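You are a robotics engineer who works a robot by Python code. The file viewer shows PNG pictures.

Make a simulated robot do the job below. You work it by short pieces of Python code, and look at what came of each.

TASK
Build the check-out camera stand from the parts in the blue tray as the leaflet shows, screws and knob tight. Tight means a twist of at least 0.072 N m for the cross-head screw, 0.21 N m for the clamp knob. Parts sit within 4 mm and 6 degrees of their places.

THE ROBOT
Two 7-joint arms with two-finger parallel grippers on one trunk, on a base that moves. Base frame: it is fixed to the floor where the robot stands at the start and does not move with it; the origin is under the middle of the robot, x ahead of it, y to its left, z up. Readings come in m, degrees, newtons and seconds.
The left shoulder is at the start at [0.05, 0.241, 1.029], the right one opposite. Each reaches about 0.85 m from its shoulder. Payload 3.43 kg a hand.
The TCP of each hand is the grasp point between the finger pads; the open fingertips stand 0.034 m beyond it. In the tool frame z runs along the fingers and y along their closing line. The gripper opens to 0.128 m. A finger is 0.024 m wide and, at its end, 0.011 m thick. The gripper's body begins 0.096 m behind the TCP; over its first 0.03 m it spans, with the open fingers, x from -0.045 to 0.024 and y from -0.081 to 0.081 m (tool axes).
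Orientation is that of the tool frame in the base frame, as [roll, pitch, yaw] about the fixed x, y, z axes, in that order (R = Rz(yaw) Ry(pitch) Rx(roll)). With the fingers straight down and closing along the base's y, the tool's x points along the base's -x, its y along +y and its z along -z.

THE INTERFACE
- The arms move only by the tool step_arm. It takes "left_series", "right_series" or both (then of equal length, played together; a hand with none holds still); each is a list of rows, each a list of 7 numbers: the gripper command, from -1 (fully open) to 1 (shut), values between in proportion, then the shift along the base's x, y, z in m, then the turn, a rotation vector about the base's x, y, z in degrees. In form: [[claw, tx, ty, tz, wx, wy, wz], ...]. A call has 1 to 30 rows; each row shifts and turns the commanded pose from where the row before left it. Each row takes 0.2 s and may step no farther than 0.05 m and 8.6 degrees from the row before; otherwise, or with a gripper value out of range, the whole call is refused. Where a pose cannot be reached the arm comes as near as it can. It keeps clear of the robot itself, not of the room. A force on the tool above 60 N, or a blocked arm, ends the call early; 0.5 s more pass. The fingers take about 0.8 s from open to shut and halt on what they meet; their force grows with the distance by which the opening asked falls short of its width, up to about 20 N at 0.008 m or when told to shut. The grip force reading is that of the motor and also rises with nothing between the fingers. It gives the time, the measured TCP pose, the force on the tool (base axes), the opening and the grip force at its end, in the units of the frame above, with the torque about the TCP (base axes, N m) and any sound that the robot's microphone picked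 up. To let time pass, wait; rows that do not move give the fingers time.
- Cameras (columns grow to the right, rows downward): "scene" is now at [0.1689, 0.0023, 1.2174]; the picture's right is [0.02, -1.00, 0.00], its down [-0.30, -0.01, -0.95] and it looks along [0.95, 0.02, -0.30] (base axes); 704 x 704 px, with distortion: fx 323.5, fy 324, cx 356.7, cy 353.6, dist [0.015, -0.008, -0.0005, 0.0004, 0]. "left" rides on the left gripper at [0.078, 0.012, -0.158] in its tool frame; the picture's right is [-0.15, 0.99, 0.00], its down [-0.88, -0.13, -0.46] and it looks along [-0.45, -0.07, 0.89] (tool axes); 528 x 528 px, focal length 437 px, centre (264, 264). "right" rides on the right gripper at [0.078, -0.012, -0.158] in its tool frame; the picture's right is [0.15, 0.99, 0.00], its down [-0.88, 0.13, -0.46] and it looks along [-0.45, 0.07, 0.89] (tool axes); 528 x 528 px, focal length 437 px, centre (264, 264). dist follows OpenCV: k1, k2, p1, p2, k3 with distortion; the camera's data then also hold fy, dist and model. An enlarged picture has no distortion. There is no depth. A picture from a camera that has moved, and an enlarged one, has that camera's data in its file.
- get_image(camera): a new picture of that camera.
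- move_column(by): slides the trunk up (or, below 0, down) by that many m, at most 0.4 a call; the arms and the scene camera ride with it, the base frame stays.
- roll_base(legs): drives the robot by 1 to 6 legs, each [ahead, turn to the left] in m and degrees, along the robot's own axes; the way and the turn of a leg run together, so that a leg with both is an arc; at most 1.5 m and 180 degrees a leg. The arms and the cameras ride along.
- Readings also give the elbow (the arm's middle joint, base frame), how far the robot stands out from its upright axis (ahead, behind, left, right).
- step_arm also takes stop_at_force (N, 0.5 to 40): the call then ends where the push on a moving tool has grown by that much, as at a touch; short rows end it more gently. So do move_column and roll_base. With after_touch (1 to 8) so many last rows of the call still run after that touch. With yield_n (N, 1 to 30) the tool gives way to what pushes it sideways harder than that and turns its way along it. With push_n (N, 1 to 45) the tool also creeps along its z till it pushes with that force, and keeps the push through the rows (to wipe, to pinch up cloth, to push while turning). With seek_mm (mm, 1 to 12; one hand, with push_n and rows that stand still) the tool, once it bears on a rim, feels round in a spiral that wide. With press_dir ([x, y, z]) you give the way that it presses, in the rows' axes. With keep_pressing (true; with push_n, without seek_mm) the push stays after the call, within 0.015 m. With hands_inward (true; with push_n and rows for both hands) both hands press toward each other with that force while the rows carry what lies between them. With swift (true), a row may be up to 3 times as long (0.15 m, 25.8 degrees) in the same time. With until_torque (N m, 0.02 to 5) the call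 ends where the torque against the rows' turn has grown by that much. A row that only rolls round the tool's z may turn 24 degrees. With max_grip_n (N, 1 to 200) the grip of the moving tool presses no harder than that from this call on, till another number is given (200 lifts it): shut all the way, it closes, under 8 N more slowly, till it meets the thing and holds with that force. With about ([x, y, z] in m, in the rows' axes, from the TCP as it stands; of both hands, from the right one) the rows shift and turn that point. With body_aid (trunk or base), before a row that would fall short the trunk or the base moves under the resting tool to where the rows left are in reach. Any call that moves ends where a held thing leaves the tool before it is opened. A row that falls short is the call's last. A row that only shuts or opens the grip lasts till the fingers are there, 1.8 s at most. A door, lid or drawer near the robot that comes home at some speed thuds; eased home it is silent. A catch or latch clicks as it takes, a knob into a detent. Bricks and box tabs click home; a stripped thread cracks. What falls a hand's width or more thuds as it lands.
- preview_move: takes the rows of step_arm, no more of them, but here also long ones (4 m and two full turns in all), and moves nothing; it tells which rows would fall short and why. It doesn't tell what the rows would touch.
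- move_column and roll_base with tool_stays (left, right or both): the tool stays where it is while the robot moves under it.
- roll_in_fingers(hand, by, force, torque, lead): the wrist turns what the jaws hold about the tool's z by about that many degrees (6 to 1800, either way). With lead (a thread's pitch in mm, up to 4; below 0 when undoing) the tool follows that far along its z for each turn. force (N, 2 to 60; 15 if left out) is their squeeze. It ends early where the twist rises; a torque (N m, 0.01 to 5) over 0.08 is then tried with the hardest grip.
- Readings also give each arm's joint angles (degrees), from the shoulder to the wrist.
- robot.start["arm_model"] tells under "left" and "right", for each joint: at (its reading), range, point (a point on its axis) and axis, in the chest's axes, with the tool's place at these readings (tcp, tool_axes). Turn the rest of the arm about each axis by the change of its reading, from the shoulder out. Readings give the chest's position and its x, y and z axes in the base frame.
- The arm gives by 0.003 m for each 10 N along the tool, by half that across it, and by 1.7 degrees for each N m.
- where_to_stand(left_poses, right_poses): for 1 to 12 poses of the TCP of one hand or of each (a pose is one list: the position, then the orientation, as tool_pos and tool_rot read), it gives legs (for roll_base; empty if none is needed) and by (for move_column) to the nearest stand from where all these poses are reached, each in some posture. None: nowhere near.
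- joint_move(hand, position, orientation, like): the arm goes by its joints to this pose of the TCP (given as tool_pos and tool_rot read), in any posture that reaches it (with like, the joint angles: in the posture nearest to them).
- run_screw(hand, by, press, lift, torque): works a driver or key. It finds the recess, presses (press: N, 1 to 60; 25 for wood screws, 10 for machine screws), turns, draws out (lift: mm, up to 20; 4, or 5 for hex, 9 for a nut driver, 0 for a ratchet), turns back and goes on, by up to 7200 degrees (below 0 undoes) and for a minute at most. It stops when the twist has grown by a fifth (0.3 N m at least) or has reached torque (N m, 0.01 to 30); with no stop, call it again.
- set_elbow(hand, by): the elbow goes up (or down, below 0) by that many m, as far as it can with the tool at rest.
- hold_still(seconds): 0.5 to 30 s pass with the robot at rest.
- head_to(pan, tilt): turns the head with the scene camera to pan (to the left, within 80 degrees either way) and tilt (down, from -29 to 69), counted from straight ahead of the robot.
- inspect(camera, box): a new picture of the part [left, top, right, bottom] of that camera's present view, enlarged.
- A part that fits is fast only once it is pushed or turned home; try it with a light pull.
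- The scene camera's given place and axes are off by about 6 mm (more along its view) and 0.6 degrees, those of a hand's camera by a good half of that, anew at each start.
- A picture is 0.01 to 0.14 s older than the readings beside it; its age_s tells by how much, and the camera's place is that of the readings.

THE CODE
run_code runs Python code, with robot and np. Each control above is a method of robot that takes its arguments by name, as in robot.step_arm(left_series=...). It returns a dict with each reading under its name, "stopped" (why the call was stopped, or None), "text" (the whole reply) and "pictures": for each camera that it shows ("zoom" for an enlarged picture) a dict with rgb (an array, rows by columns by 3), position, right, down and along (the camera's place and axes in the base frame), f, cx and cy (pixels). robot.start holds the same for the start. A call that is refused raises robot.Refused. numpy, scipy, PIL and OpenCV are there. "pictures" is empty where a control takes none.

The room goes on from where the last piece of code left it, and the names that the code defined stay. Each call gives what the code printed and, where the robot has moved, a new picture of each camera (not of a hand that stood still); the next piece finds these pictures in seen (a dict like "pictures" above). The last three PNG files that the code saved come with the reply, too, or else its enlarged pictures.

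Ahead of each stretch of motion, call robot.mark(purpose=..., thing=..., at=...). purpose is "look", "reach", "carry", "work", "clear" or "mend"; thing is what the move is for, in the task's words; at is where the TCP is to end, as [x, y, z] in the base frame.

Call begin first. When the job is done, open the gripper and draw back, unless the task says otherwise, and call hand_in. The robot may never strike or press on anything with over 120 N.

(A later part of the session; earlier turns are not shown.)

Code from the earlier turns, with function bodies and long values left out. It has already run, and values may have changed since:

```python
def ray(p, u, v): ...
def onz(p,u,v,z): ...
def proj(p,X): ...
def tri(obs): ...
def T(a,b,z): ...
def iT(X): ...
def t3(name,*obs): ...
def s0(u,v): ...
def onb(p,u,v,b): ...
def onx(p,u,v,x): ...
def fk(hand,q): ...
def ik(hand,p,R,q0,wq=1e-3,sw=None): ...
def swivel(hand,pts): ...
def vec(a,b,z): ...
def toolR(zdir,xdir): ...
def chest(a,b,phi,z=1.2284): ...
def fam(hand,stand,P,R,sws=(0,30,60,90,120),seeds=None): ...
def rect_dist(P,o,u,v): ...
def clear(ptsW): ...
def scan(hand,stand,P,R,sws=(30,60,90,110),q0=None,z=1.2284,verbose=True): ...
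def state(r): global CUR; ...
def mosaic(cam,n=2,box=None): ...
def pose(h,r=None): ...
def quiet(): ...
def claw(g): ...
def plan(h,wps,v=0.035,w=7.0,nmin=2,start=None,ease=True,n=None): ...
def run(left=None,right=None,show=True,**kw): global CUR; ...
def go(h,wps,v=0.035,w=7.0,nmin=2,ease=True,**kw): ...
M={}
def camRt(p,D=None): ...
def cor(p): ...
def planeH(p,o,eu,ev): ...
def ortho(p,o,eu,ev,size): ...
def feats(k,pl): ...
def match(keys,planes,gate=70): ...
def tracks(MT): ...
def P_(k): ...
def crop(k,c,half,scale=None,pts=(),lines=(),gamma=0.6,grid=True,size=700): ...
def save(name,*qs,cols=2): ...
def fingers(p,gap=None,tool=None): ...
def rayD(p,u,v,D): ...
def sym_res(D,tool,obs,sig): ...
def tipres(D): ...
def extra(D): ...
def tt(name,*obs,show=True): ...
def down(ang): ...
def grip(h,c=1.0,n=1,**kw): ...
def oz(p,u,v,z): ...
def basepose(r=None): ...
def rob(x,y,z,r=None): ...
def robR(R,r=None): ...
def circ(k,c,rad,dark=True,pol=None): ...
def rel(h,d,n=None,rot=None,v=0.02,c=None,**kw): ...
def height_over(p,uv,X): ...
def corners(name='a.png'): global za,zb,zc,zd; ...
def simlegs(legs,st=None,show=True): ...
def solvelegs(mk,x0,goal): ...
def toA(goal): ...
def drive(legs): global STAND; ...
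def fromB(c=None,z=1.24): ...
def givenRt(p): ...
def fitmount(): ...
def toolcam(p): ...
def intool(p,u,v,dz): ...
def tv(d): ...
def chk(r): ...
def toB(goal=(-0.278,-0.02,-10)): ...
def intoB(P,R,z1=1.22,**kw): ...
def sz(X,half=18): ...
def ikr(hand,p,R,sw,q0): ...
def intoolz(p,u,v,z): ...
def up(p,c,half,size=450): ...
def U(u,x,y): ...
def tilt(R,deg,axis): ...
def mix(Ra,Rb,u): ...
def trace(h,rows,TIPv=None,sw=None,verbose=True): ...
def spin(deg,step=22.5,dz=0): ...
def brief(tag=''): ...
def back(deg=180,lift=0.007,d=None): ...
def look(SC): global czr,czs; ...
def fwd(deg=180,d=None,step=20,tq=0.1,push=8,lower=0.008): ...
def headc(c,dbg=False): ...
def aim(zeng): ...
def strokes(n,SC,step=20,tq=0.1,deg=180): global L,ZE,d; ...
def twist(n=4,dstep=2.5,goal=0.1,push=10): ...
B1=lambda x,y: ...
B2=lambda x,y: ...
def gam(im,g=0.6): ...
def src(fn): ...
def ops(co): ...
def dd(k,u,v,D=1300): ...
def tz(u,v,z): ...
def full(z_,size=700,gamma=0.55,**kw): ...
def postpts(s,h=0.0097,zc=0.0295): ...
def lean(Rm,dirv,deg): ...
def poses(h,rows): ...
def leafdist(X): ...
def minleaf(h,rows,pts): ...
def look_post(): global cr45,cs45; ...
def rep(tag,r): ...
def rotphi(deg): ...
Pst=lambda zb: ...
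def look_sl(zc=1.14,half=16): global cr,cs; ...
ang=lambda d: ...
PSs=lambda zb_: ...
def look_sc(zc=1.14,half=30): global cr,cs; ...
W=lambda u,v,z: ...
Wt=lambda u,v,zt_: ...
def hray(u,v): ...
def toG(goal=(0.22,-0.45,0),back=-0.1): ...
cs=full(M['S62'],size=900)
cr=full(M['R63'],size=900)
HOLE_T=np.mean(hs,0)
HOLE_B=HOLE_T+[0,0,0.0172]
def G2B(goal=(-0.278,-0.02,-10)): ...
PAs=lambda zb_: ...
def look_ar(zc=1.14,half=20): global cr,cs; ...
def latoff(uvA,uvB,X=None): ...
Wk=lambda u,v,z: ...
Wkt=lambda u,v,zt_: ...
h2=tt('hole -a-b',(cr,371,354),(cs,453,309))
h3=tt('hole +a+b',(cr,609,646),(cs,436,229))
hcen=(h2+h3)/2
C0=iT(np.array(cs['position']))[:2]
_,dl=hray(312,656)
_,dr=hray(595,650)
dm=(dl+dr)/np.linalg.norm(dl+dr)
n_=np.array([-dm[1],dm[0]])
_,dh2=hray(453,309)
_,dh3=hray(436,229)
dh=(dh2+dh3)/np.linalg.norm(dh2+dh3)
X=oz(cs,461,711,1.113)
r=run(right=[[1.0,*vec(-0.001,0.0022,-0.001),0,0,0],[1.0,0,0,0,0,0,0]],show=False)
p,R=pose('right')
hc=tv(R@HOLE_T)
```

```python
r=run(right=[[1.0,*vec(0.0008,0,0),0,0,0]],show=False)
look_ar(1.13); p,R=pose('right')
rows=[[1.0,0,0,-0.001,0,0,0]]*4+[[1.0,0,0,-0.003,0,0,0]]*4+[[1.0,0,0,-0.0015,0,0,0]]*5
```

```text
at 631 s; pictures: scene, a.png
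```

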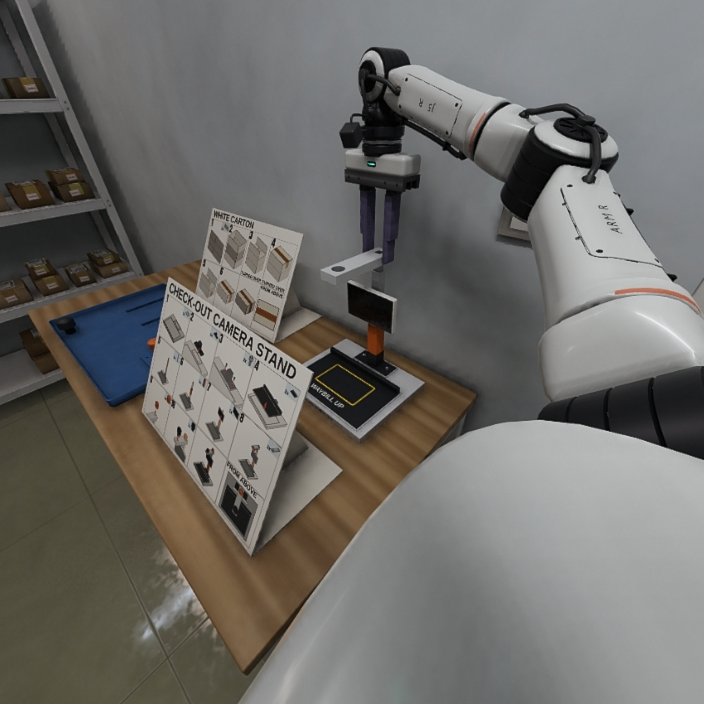

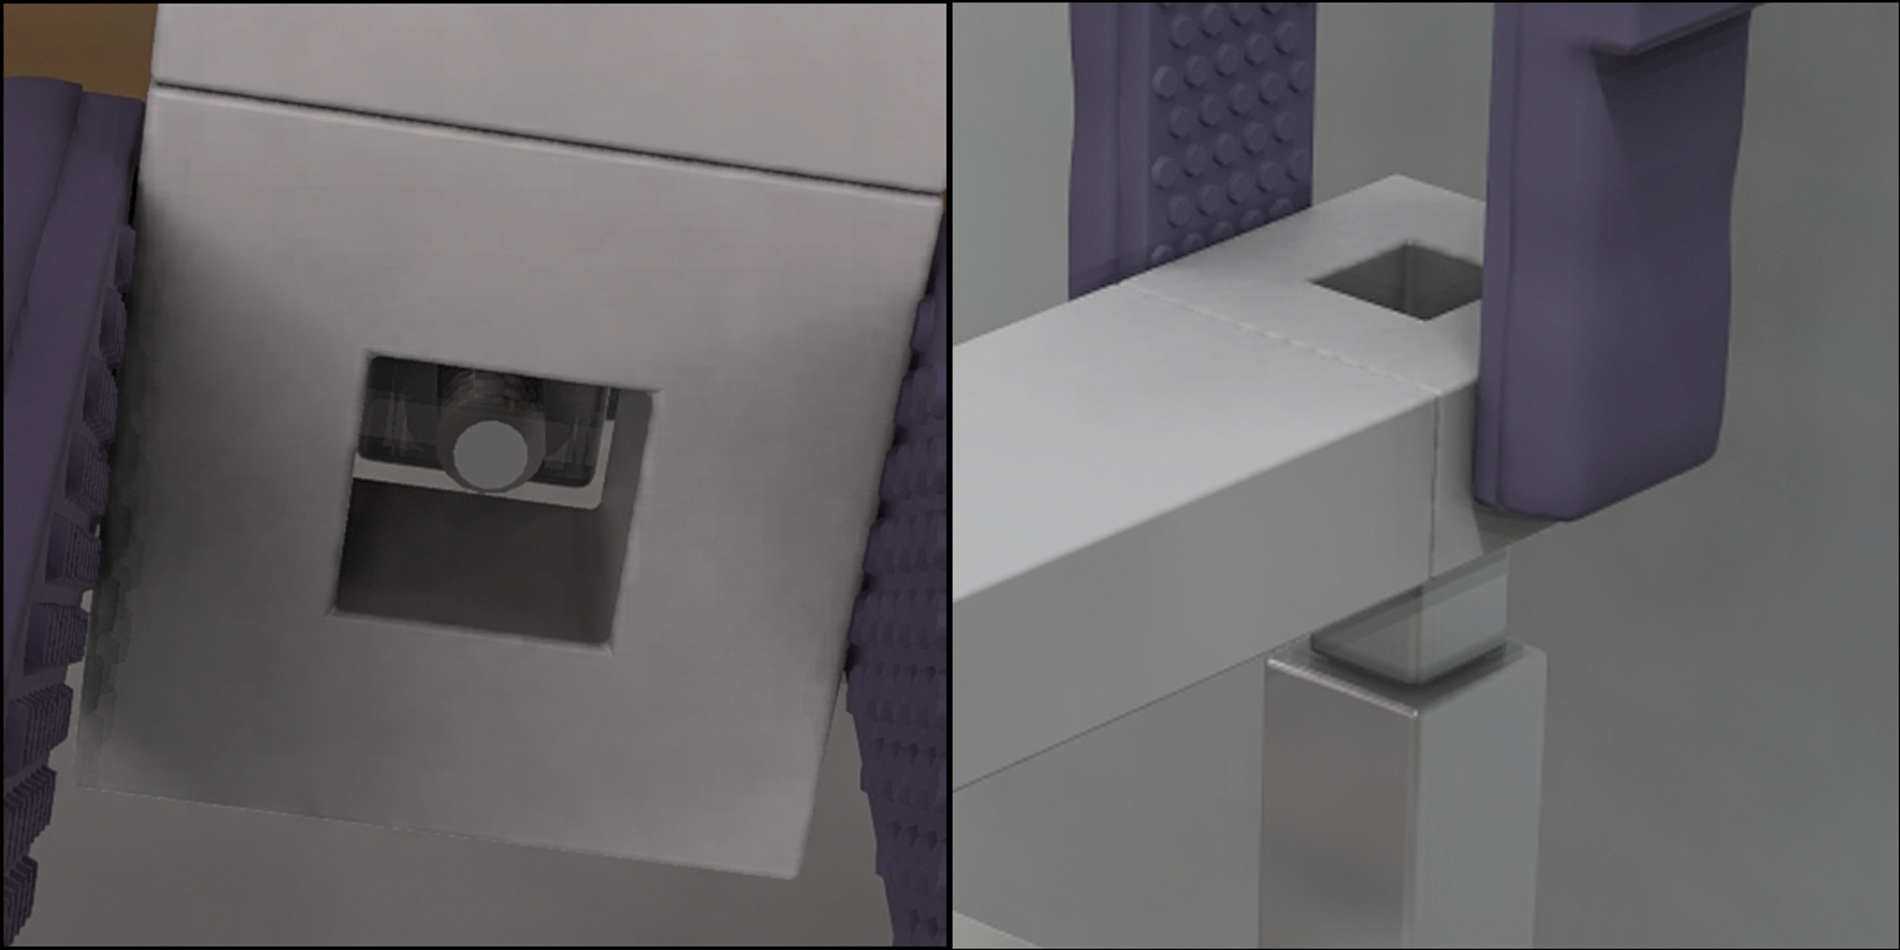

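```python
r=run(right=rows,stop_at_force=5,show=False); rep('on tenon',r)
look_ar(1.125)
```

```text
on tenon [0.26   0.5139 1.1539] F [0.5 0.7 0.4] Fnow [0.5 0.7 0.4] Tq [-0.08, -0.05, 0.02] gap 0.0395 [] stopped in row 13 (right hand): the force on the tool changed by as much as was asked; the commanded pose now lies on the row's line, as far along as the tool got
at 635 s; pictures: scene, right, a.png
```

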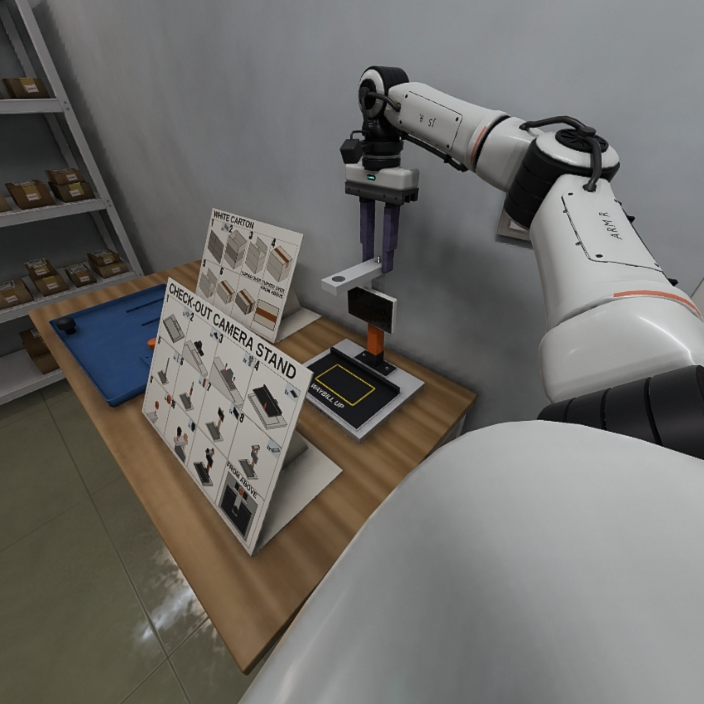

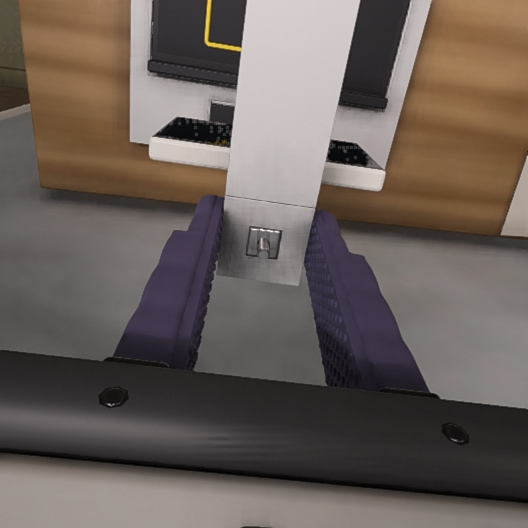

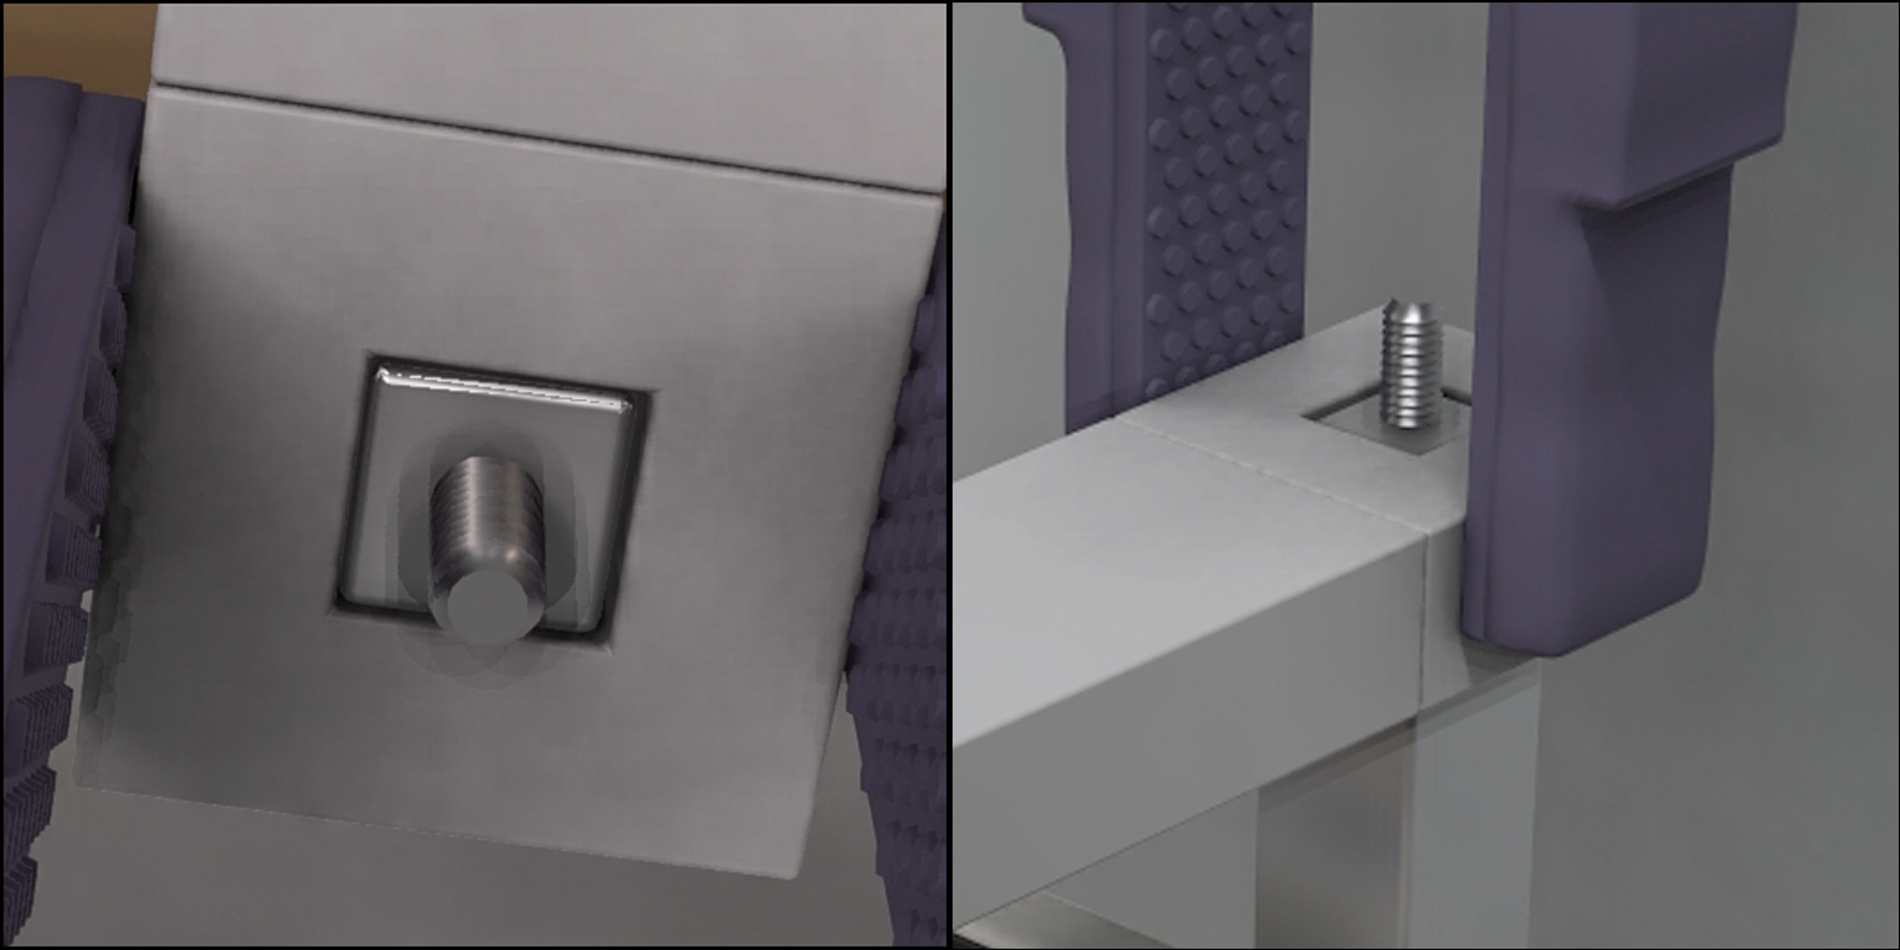

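```python
r=run(right=[[1.0,0,0,0,0,0,0]]*3,push_n=12,show=False); rep('press',r)
```

```text
press [0.2598 0.5135 1.1538] F [-0.1  1.7  7.4] Fnow [ 0.5  3.2 11.9] Tq [-0.21, -0.03, 0.02] gap 0.0395 [] None
at 635 s; pictures: scene
```

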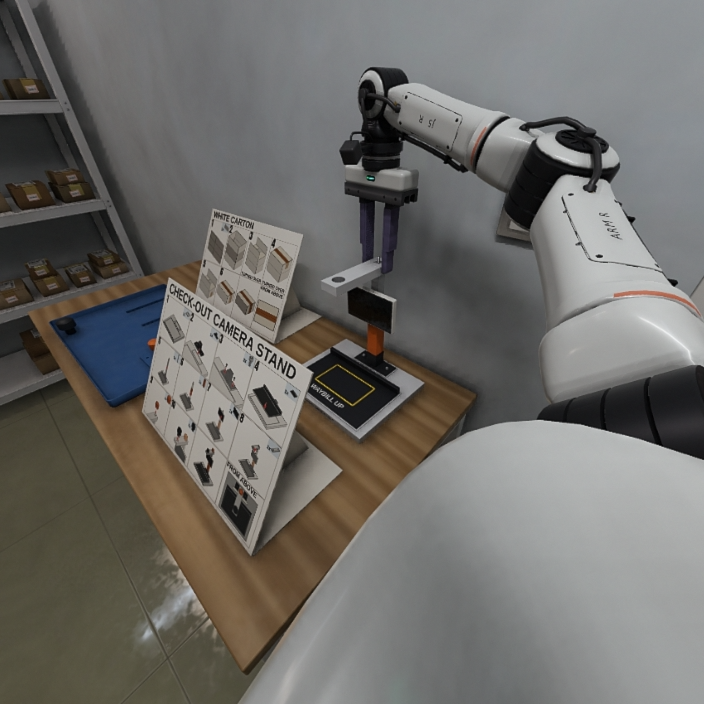

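```python
import inspect as _i
print(pose('right'))
print(list(M.keys()))
```

```text
(array([ 1.1047, -0.0962,  1.1538]), array([[-0.7242,  0.6896,  0.0074],
       [ 0.6896,  0.7242,  0.0002],
       [-0.0052,  0.0052, -1.    ]]))
['S3', 'L3', 'R3', 'R4', 'S4', 'zS_a', 'zS_b', 'zS_c', 'zL_a', 'zL_b', 'zR_a', 'L2', 'R2', 'R5', 'R6', 'S6', 'R7', 'R8', 'R9', 'S10', 'R10', 'R11', 'S11', 'R12', 'S12', 'R13', 'S13', 'R14', 'S14', 'S15', 'R16', 'S16', 'L17', 'R17', 'S17', 'R18', 'S18', 'zr18', 'cs18', 'cB', 'cS', 'c3', 'c4', 'R19', 'L20', 'S20', 'L21', 'L22', 'L23', 'R24', 'L25', 'R25', 'L26', 'R26', 'L27', 'R27', 'L28', 'L29', 'L30', 'L31', 'S31', 'L32', 'L33', 'L34', 'L35', 'S36', 'L37', 'R37', 'S37', 'R38', 'R39', 'R40', 'S41', 'R41', 'S41b', 'R42', 'S42', 'R43', 'S43', 'R44', 'R45', 'S45', 'R46', 'S46', 'S47', 'S48', 'L48', 'R49', 'L49', 'S49', 'R50', 'L50', 'R51', 'S51', 'S52', 'Rx', 'Sx', 'Sy', 'S53', 'S54', 'R55', 'R56', 'R57', 'R57b', 'S58', 'S59', 'S60', 'R61', 'R61k', 'S62', 'R62', 'R63', 'R64']
at 635 s; pictures: none, as the robot has not moved
```

```python
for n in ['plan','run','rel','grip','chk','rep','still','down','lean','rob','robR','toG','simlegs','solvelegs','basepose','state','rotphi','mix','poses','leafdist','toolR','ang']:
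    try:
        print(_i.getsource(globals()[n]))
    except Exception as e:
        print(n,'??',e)
print(basepose(), iT(pose('right')[0]), CUR['right_joint angles'])
save('k.png',full(M['R61k'],size=800,gamma=0.7),cols=1)
```

```text
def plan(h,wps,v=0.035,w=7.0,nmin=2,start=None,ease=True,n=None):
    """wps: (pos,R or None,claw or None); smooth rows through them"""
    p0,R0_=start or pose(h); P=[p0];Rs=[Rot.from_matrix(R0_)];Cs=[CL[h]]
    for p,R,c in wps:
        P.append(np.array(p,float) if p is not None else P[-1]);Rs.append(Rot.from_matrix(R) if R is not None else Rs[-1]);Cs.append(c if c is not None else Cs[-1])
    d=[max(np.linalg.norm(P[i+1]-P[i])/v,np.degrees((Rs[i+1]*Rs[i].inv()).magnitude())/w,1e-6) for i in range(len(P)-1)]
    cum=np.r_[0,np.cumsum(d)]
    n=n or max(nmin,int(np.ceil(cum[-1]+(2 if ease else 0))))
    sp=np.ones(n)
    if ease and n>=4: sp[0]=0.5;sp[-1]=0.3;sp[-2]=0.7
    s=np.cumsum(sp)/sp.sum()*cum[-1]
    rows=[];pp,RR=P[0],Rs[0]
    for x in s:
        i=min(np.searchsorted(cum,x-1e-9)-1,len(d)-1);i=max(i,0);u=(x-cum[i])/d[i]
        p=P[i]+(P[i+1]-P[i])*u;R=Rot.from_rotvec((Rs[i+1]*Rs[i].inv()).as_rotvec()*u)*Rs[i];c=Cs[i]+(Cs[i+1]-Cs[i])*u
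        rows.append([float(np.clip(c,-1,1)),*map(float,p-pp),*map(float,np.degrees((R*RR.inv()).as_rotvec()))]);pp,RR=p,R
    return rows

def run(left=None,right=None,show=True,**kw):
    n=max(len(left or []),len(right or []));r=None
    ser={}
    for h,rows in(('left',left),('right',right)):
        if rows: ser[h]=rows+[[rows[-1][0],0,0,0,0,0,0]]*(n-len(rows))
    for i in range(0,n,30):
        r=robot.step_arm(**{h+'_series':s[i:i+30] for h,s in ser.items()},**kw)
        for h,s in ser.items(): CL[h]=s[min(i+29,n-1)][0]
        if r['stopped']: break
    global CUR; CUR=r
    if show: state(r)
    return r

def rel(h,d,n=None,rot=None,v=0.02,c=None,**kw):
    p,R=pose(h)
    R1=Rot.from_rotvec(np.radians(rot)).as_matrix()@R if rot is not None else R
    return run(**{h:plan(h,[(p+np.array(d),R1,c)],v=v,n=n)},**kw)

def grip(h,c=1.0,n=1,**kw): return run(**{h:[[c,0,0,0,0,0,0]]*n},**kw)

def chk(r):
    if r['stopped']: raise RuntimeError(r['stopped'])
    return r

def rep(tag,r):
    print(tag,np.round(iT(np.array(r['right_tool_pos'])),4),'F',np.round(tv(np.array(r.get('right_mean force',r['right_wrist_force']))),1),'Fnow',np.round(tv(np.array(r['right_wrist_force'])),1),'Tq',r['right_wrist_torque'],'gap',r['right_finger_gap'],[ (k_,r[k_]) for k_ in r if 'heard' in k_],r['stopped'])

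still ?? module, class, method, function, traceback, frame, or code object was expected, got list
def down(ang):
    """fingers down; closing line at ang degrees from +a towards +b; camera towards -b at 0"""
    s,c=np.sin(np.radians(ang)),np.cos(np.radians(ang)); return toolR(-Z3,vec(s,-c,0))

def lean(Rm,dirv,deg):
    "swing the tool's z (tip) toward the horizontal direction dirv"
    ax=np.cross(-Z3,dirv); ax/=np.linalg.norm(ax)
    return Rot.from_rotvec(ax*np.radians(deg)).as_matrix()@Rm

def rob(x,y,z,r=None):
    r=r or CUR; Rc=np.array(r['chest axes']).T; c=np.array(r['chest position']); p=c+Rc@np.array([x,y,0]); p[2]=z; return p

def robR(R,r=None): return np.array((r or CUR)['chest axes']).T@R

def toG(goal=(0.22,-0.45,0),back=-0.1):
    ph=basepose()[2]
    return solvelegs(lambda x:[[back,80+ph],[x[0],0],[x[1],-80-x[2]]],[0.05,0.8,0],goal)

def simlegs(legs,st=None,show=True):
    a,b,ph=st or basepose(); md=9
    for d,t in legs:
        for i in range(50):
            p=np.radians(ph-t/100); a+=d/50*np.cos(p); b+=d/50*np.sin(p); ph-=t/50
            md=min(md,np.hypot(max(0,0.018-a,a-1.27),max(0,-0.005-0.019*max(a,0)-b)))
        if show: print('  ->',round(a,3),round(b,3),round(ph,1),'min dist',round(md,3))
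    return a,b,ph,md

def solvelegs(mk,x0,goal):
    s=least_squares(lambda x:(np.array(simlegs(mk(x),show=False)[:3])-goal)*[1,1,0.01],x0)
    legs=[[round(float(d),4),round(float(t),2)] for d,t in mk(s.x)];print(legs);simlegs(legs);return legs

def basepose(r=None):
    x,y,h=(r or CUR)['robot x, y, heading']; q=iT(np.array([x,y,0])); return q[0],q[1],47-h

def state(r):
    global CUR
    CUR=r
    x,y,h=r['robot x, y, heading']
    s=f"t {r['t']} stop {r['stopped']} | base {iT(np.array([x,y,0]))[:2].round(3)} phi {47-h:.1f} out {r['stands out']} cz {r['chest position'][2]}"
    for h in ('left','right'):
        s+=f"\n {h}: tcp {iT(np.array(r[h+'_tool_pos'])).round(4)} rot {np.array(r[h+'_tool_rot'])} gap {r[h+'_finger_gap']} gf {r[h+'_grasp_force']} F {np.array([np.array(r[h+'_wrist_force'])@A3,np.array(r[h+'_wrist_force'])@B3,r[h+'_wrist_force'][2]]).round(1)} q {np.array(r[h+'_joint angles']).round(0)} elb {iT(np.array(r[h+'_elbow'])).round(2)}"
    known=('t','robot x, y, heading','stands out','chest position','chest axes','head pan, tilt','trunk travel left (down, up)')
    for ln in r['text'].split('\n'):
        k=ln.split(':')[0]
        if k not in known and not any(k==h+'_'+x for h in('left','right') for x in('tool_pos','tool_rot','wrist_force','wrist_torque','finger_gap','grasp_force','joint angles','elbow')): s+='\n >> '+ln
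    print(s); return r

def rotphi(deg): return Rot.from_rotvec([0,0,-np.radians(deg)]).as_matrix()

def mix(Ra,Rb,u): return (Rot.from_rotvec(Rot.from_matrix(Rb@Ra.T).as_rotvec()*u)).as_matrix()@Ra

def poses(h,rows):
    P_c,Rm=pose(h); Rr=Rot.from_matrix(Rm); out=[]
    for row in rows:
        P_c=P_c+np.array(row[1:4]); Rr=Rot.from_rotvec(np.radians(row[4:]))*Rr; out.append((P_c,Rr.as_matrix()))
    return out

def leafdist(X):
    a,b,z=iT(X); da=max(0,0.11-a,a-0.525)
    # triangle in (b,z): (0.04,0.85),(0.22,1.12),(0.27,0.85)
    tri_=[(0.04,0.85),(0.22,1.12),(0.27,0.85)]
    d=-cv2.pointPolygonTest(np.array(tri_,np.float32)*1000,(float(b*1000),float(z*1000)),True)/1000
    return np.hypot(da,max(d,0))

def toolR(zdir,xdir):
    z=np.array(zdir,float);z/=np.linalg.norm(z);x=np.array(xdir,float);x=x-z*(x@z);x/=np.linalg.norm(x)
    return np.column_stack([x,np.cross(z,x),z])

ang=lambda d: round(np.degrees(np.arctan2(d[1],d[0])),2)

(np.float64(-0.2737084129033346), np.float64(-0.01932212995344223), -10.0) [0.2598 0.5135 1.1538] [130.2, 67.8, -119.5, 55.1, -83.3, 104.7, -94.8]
at 635 s; pictures: k.png
```

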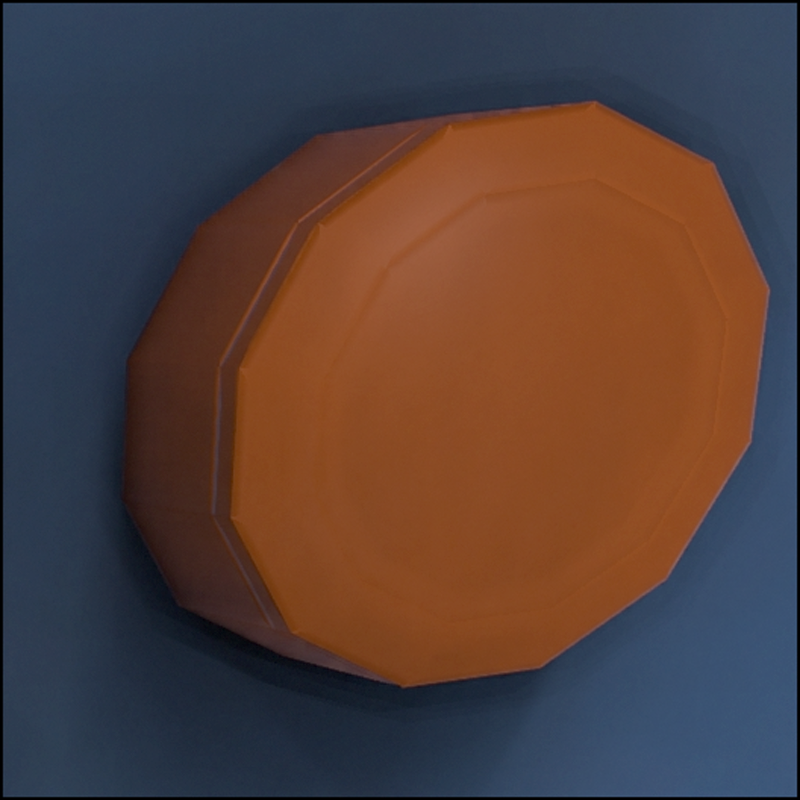

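```python
p,R=pose('right')
robot.mark(purpose='clear',thing='camera arm',at=[float(x) for x in p+[0,0,0.065]])
rows=[[1,0,0,0.002,0,0,0],[1,0,0,0.002,0,0,0]]
r=run(right=rows+[[claw(0.056),0,0,0,0,0,0]],show=False);rep('open',r)
r=rel('right',[0,0,0.058],v=0.02,show=False);rep('up',r)
look_ar(1.13,28)
```

```text
open [0.2601 0.5138 1.152 ] F [-0.5  0.2 -0.2] Fnow [-0.5  0.2 -0.2] Tq [-0.02, 0.02, -0.01] gap 0.0565 [] None
up [0.2594 0.5129 1.2125] F [-0.7  0.1  0.8] Fnow [-0.7  0.1  0.8] Tq [0.02, -0.01, -0.01] gap 0.0565 [] None
at 639 s; pictures: scene, right, a.png
```

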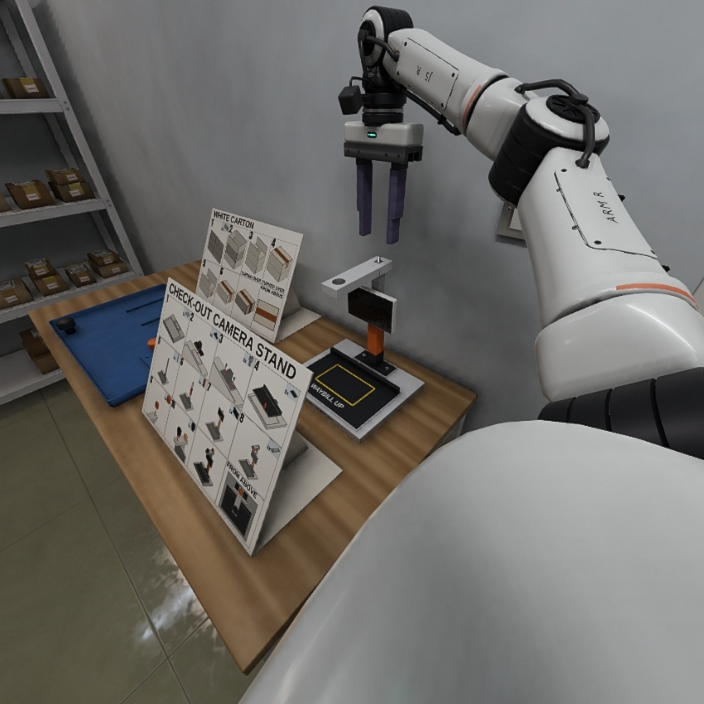

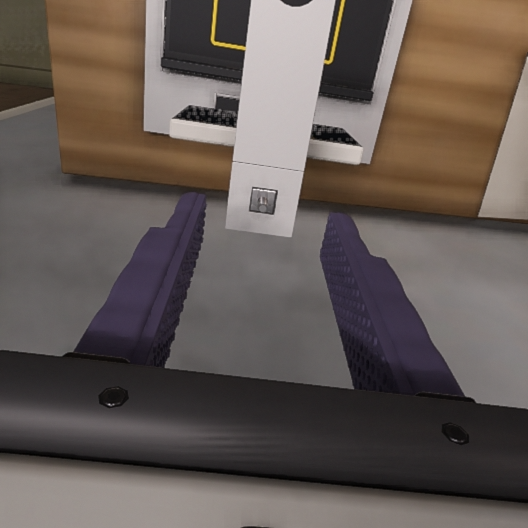

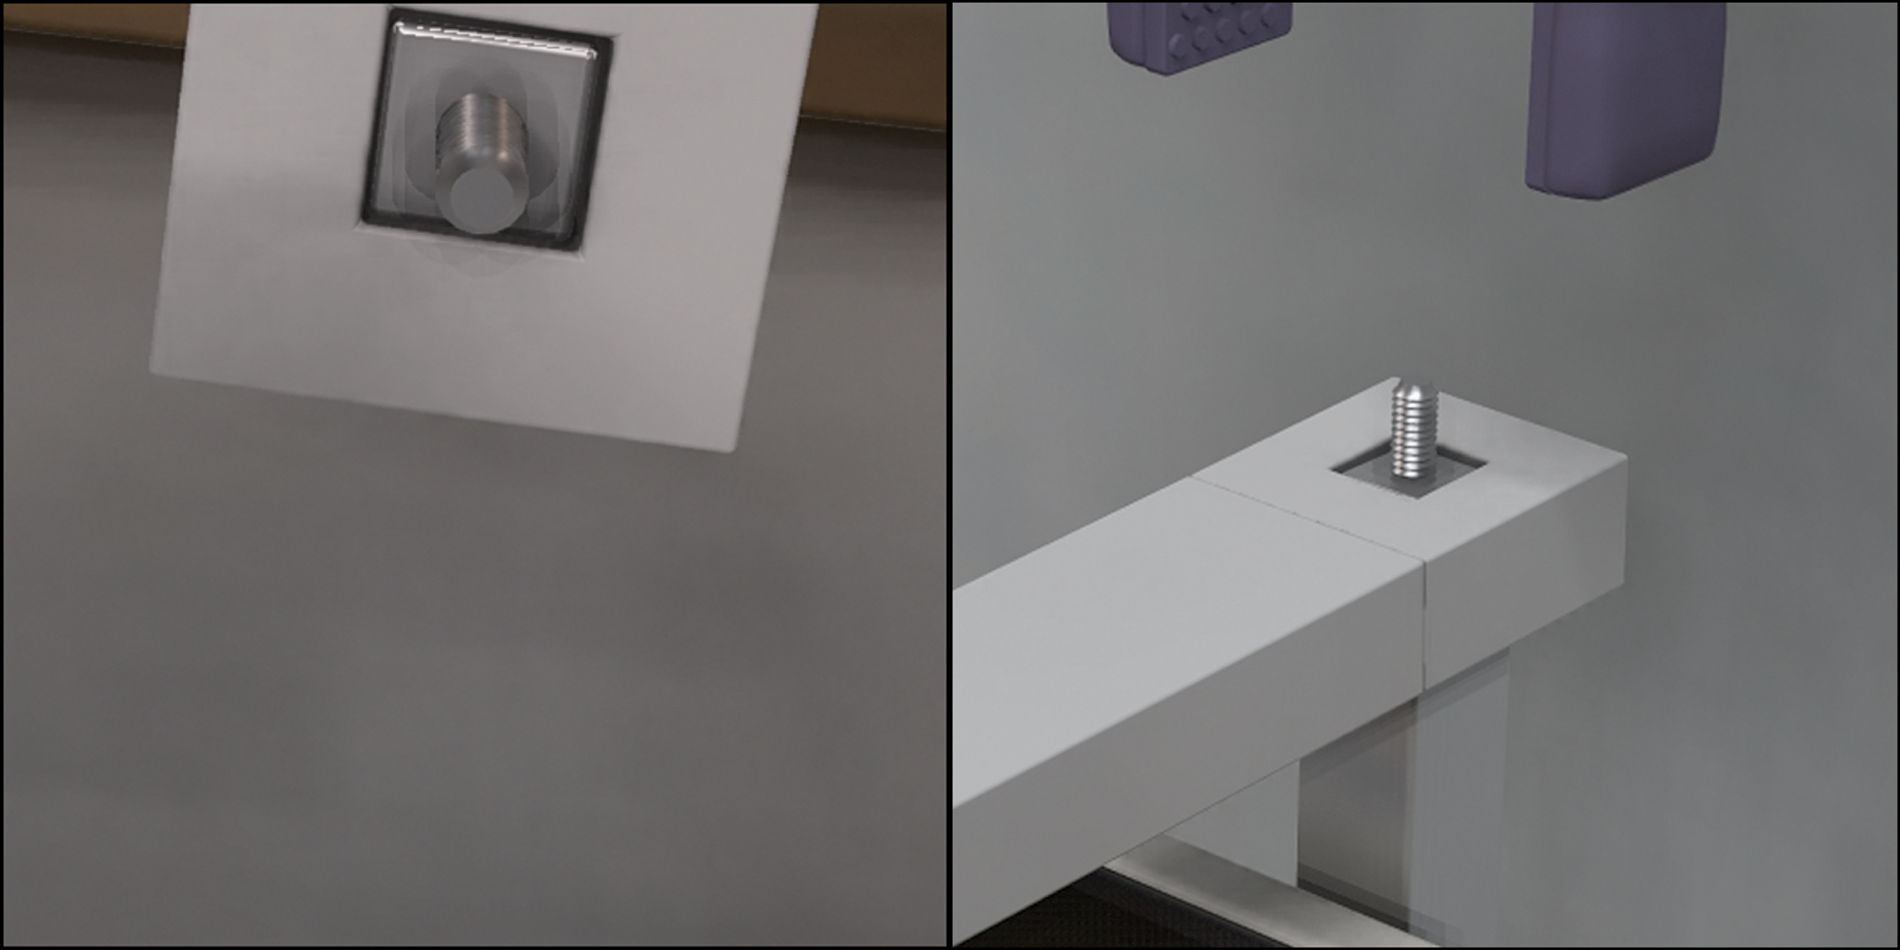

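```python
M['R65']=M['Rx'];M['S65']=M['Sx'];cr65,cs65=cr,cs
M['R65w']=mosaic('right',2)
M['S65w']=sz(T(0.26,0.46,1.10),70)
ck=full(M['R61k'],size=800,gamma=0.7)
top=[(596,102),(713,163),(769,292),(751,443),(668,578),(541,667),(405,686),(293,628),(234,516),(243,369),(319,225),(449,126)]
bot=[(318,135),(200,228),(128,360),(123,498),(180,603)]
mid=[(420,131),(298,221),(219,365),(215,514),(274,626)]
B_=np.array([iT(oz(ck,u,v,0.854)) for u,v in bot])
for z in (0.866,0.868,0.870,0.872,0.874,0.876):
    Mi=np.array([iT(oz(ck,u,v,z)) for u,v in mid]);Tp=np.array([iT(oz(ck,u,v,z)) for u,v in top]);c=Tp.mean(0)
    print(z,'mid-bot',((Mi-B_).mean(0)*1000).round(1),'top c',c.round(4),'r',np.linalg.norm(Tp-c,axis=1).mean().round(4),'angs',np.round([np.degrees(np.arctan2(*(q-c)[1::-1]))%30 for q in Tp],0))
print(B_.round(4))
# stud
p,R=pose('right')
print('stud top',iT(oz(cr,482,198,1.143)), 'hole corners',[iT(oz(cr,u,v,1.131)).round(4) for u,v in [(388,6),(618,36),(583,255),(357,226)]])
print('arm end corners',[iT(oz(cr,u,v,1.131)).round(4) for u,v in [(150,372),(736,451)]])
tt('stud',(cr,482,198),(cs,1416-950,382))
save('k.png',full(M['S65w'],size=900,gamma=0.7),full(M['R65w'],size=900,gamma=0.8),cols=2)
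```

```text
0.866 mid-bot [ 0.3  1.3 12. ] top c [0.7536 0.1807 0.866 ] r 0.0162 angs [21. 21. 22. 22. 21. 21. 22. 22. 22. 21. 21. 21.]
0.868 mid-bot [ 0.1  0.5 14. ] top c [0.7535 0.1798 0.868 ] r 0.0161 angs [21. 21. 22. 22. 21. 21. 22. 22. 22. 21. 21. 21.]
0.87 mid-bot [-0.  -0.3 16. ] top c [0.7533 0.1789 0.87  ] r 0.0159 angs [21. 21. 22. 22. 21. 21. 22. 22. 22. 21. 21. 21.]
0.872 mid-bot [-0.2 -1.  18. ] top c [0.7531 0.178  0.872 ] r 0.0158 angs [21. 21. 22. 22. 21. 21. 22. 22. 22. 21. 21. 21.]
0.874 mid-bot [-0.4 -1.8 20. ] top c [0.7529 0.1771 0.874 ] r 0.0156 angs [21. 21. 22. 22. 21. 21. 22. 22. 22. 21. 21. 21.]
0.876 mid-bot [-0.5 -2.6 22. ] top c [0.7527 0.1762 0.876 ] r 0.0155 angs [21. 21. 22. 22. 21. 21. 22. 22. 22. 21. 21. 21.]
[[0.7654 0.1679 0.854 ]
 [0.7588 0.1631 0.854 ]
 [0.7507 0.1621 0.854 ]
 [0.7432 0.1654 0.854 ]
 [0.7385 0.1718 0.854 ]]
stud top [0.2597 0.5185 1.143 ] hole corners [array([0.2527, 0.5109, 1.131 ]), array([0.2675, 0.5109, 1.131 ]), array([0.2675, 0.5259, 1.131 ]), array([0.2525, 0.5259, 1.131 ])]
arm end corners [array([0.2401, 0.538 , 1.131 ]), array([0.2798, 0.5385, 1.131 ])]
stud           [0.2608 0.5182 1.1411] [1.37 1.37]
at 639 s; pictures: k.png
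```

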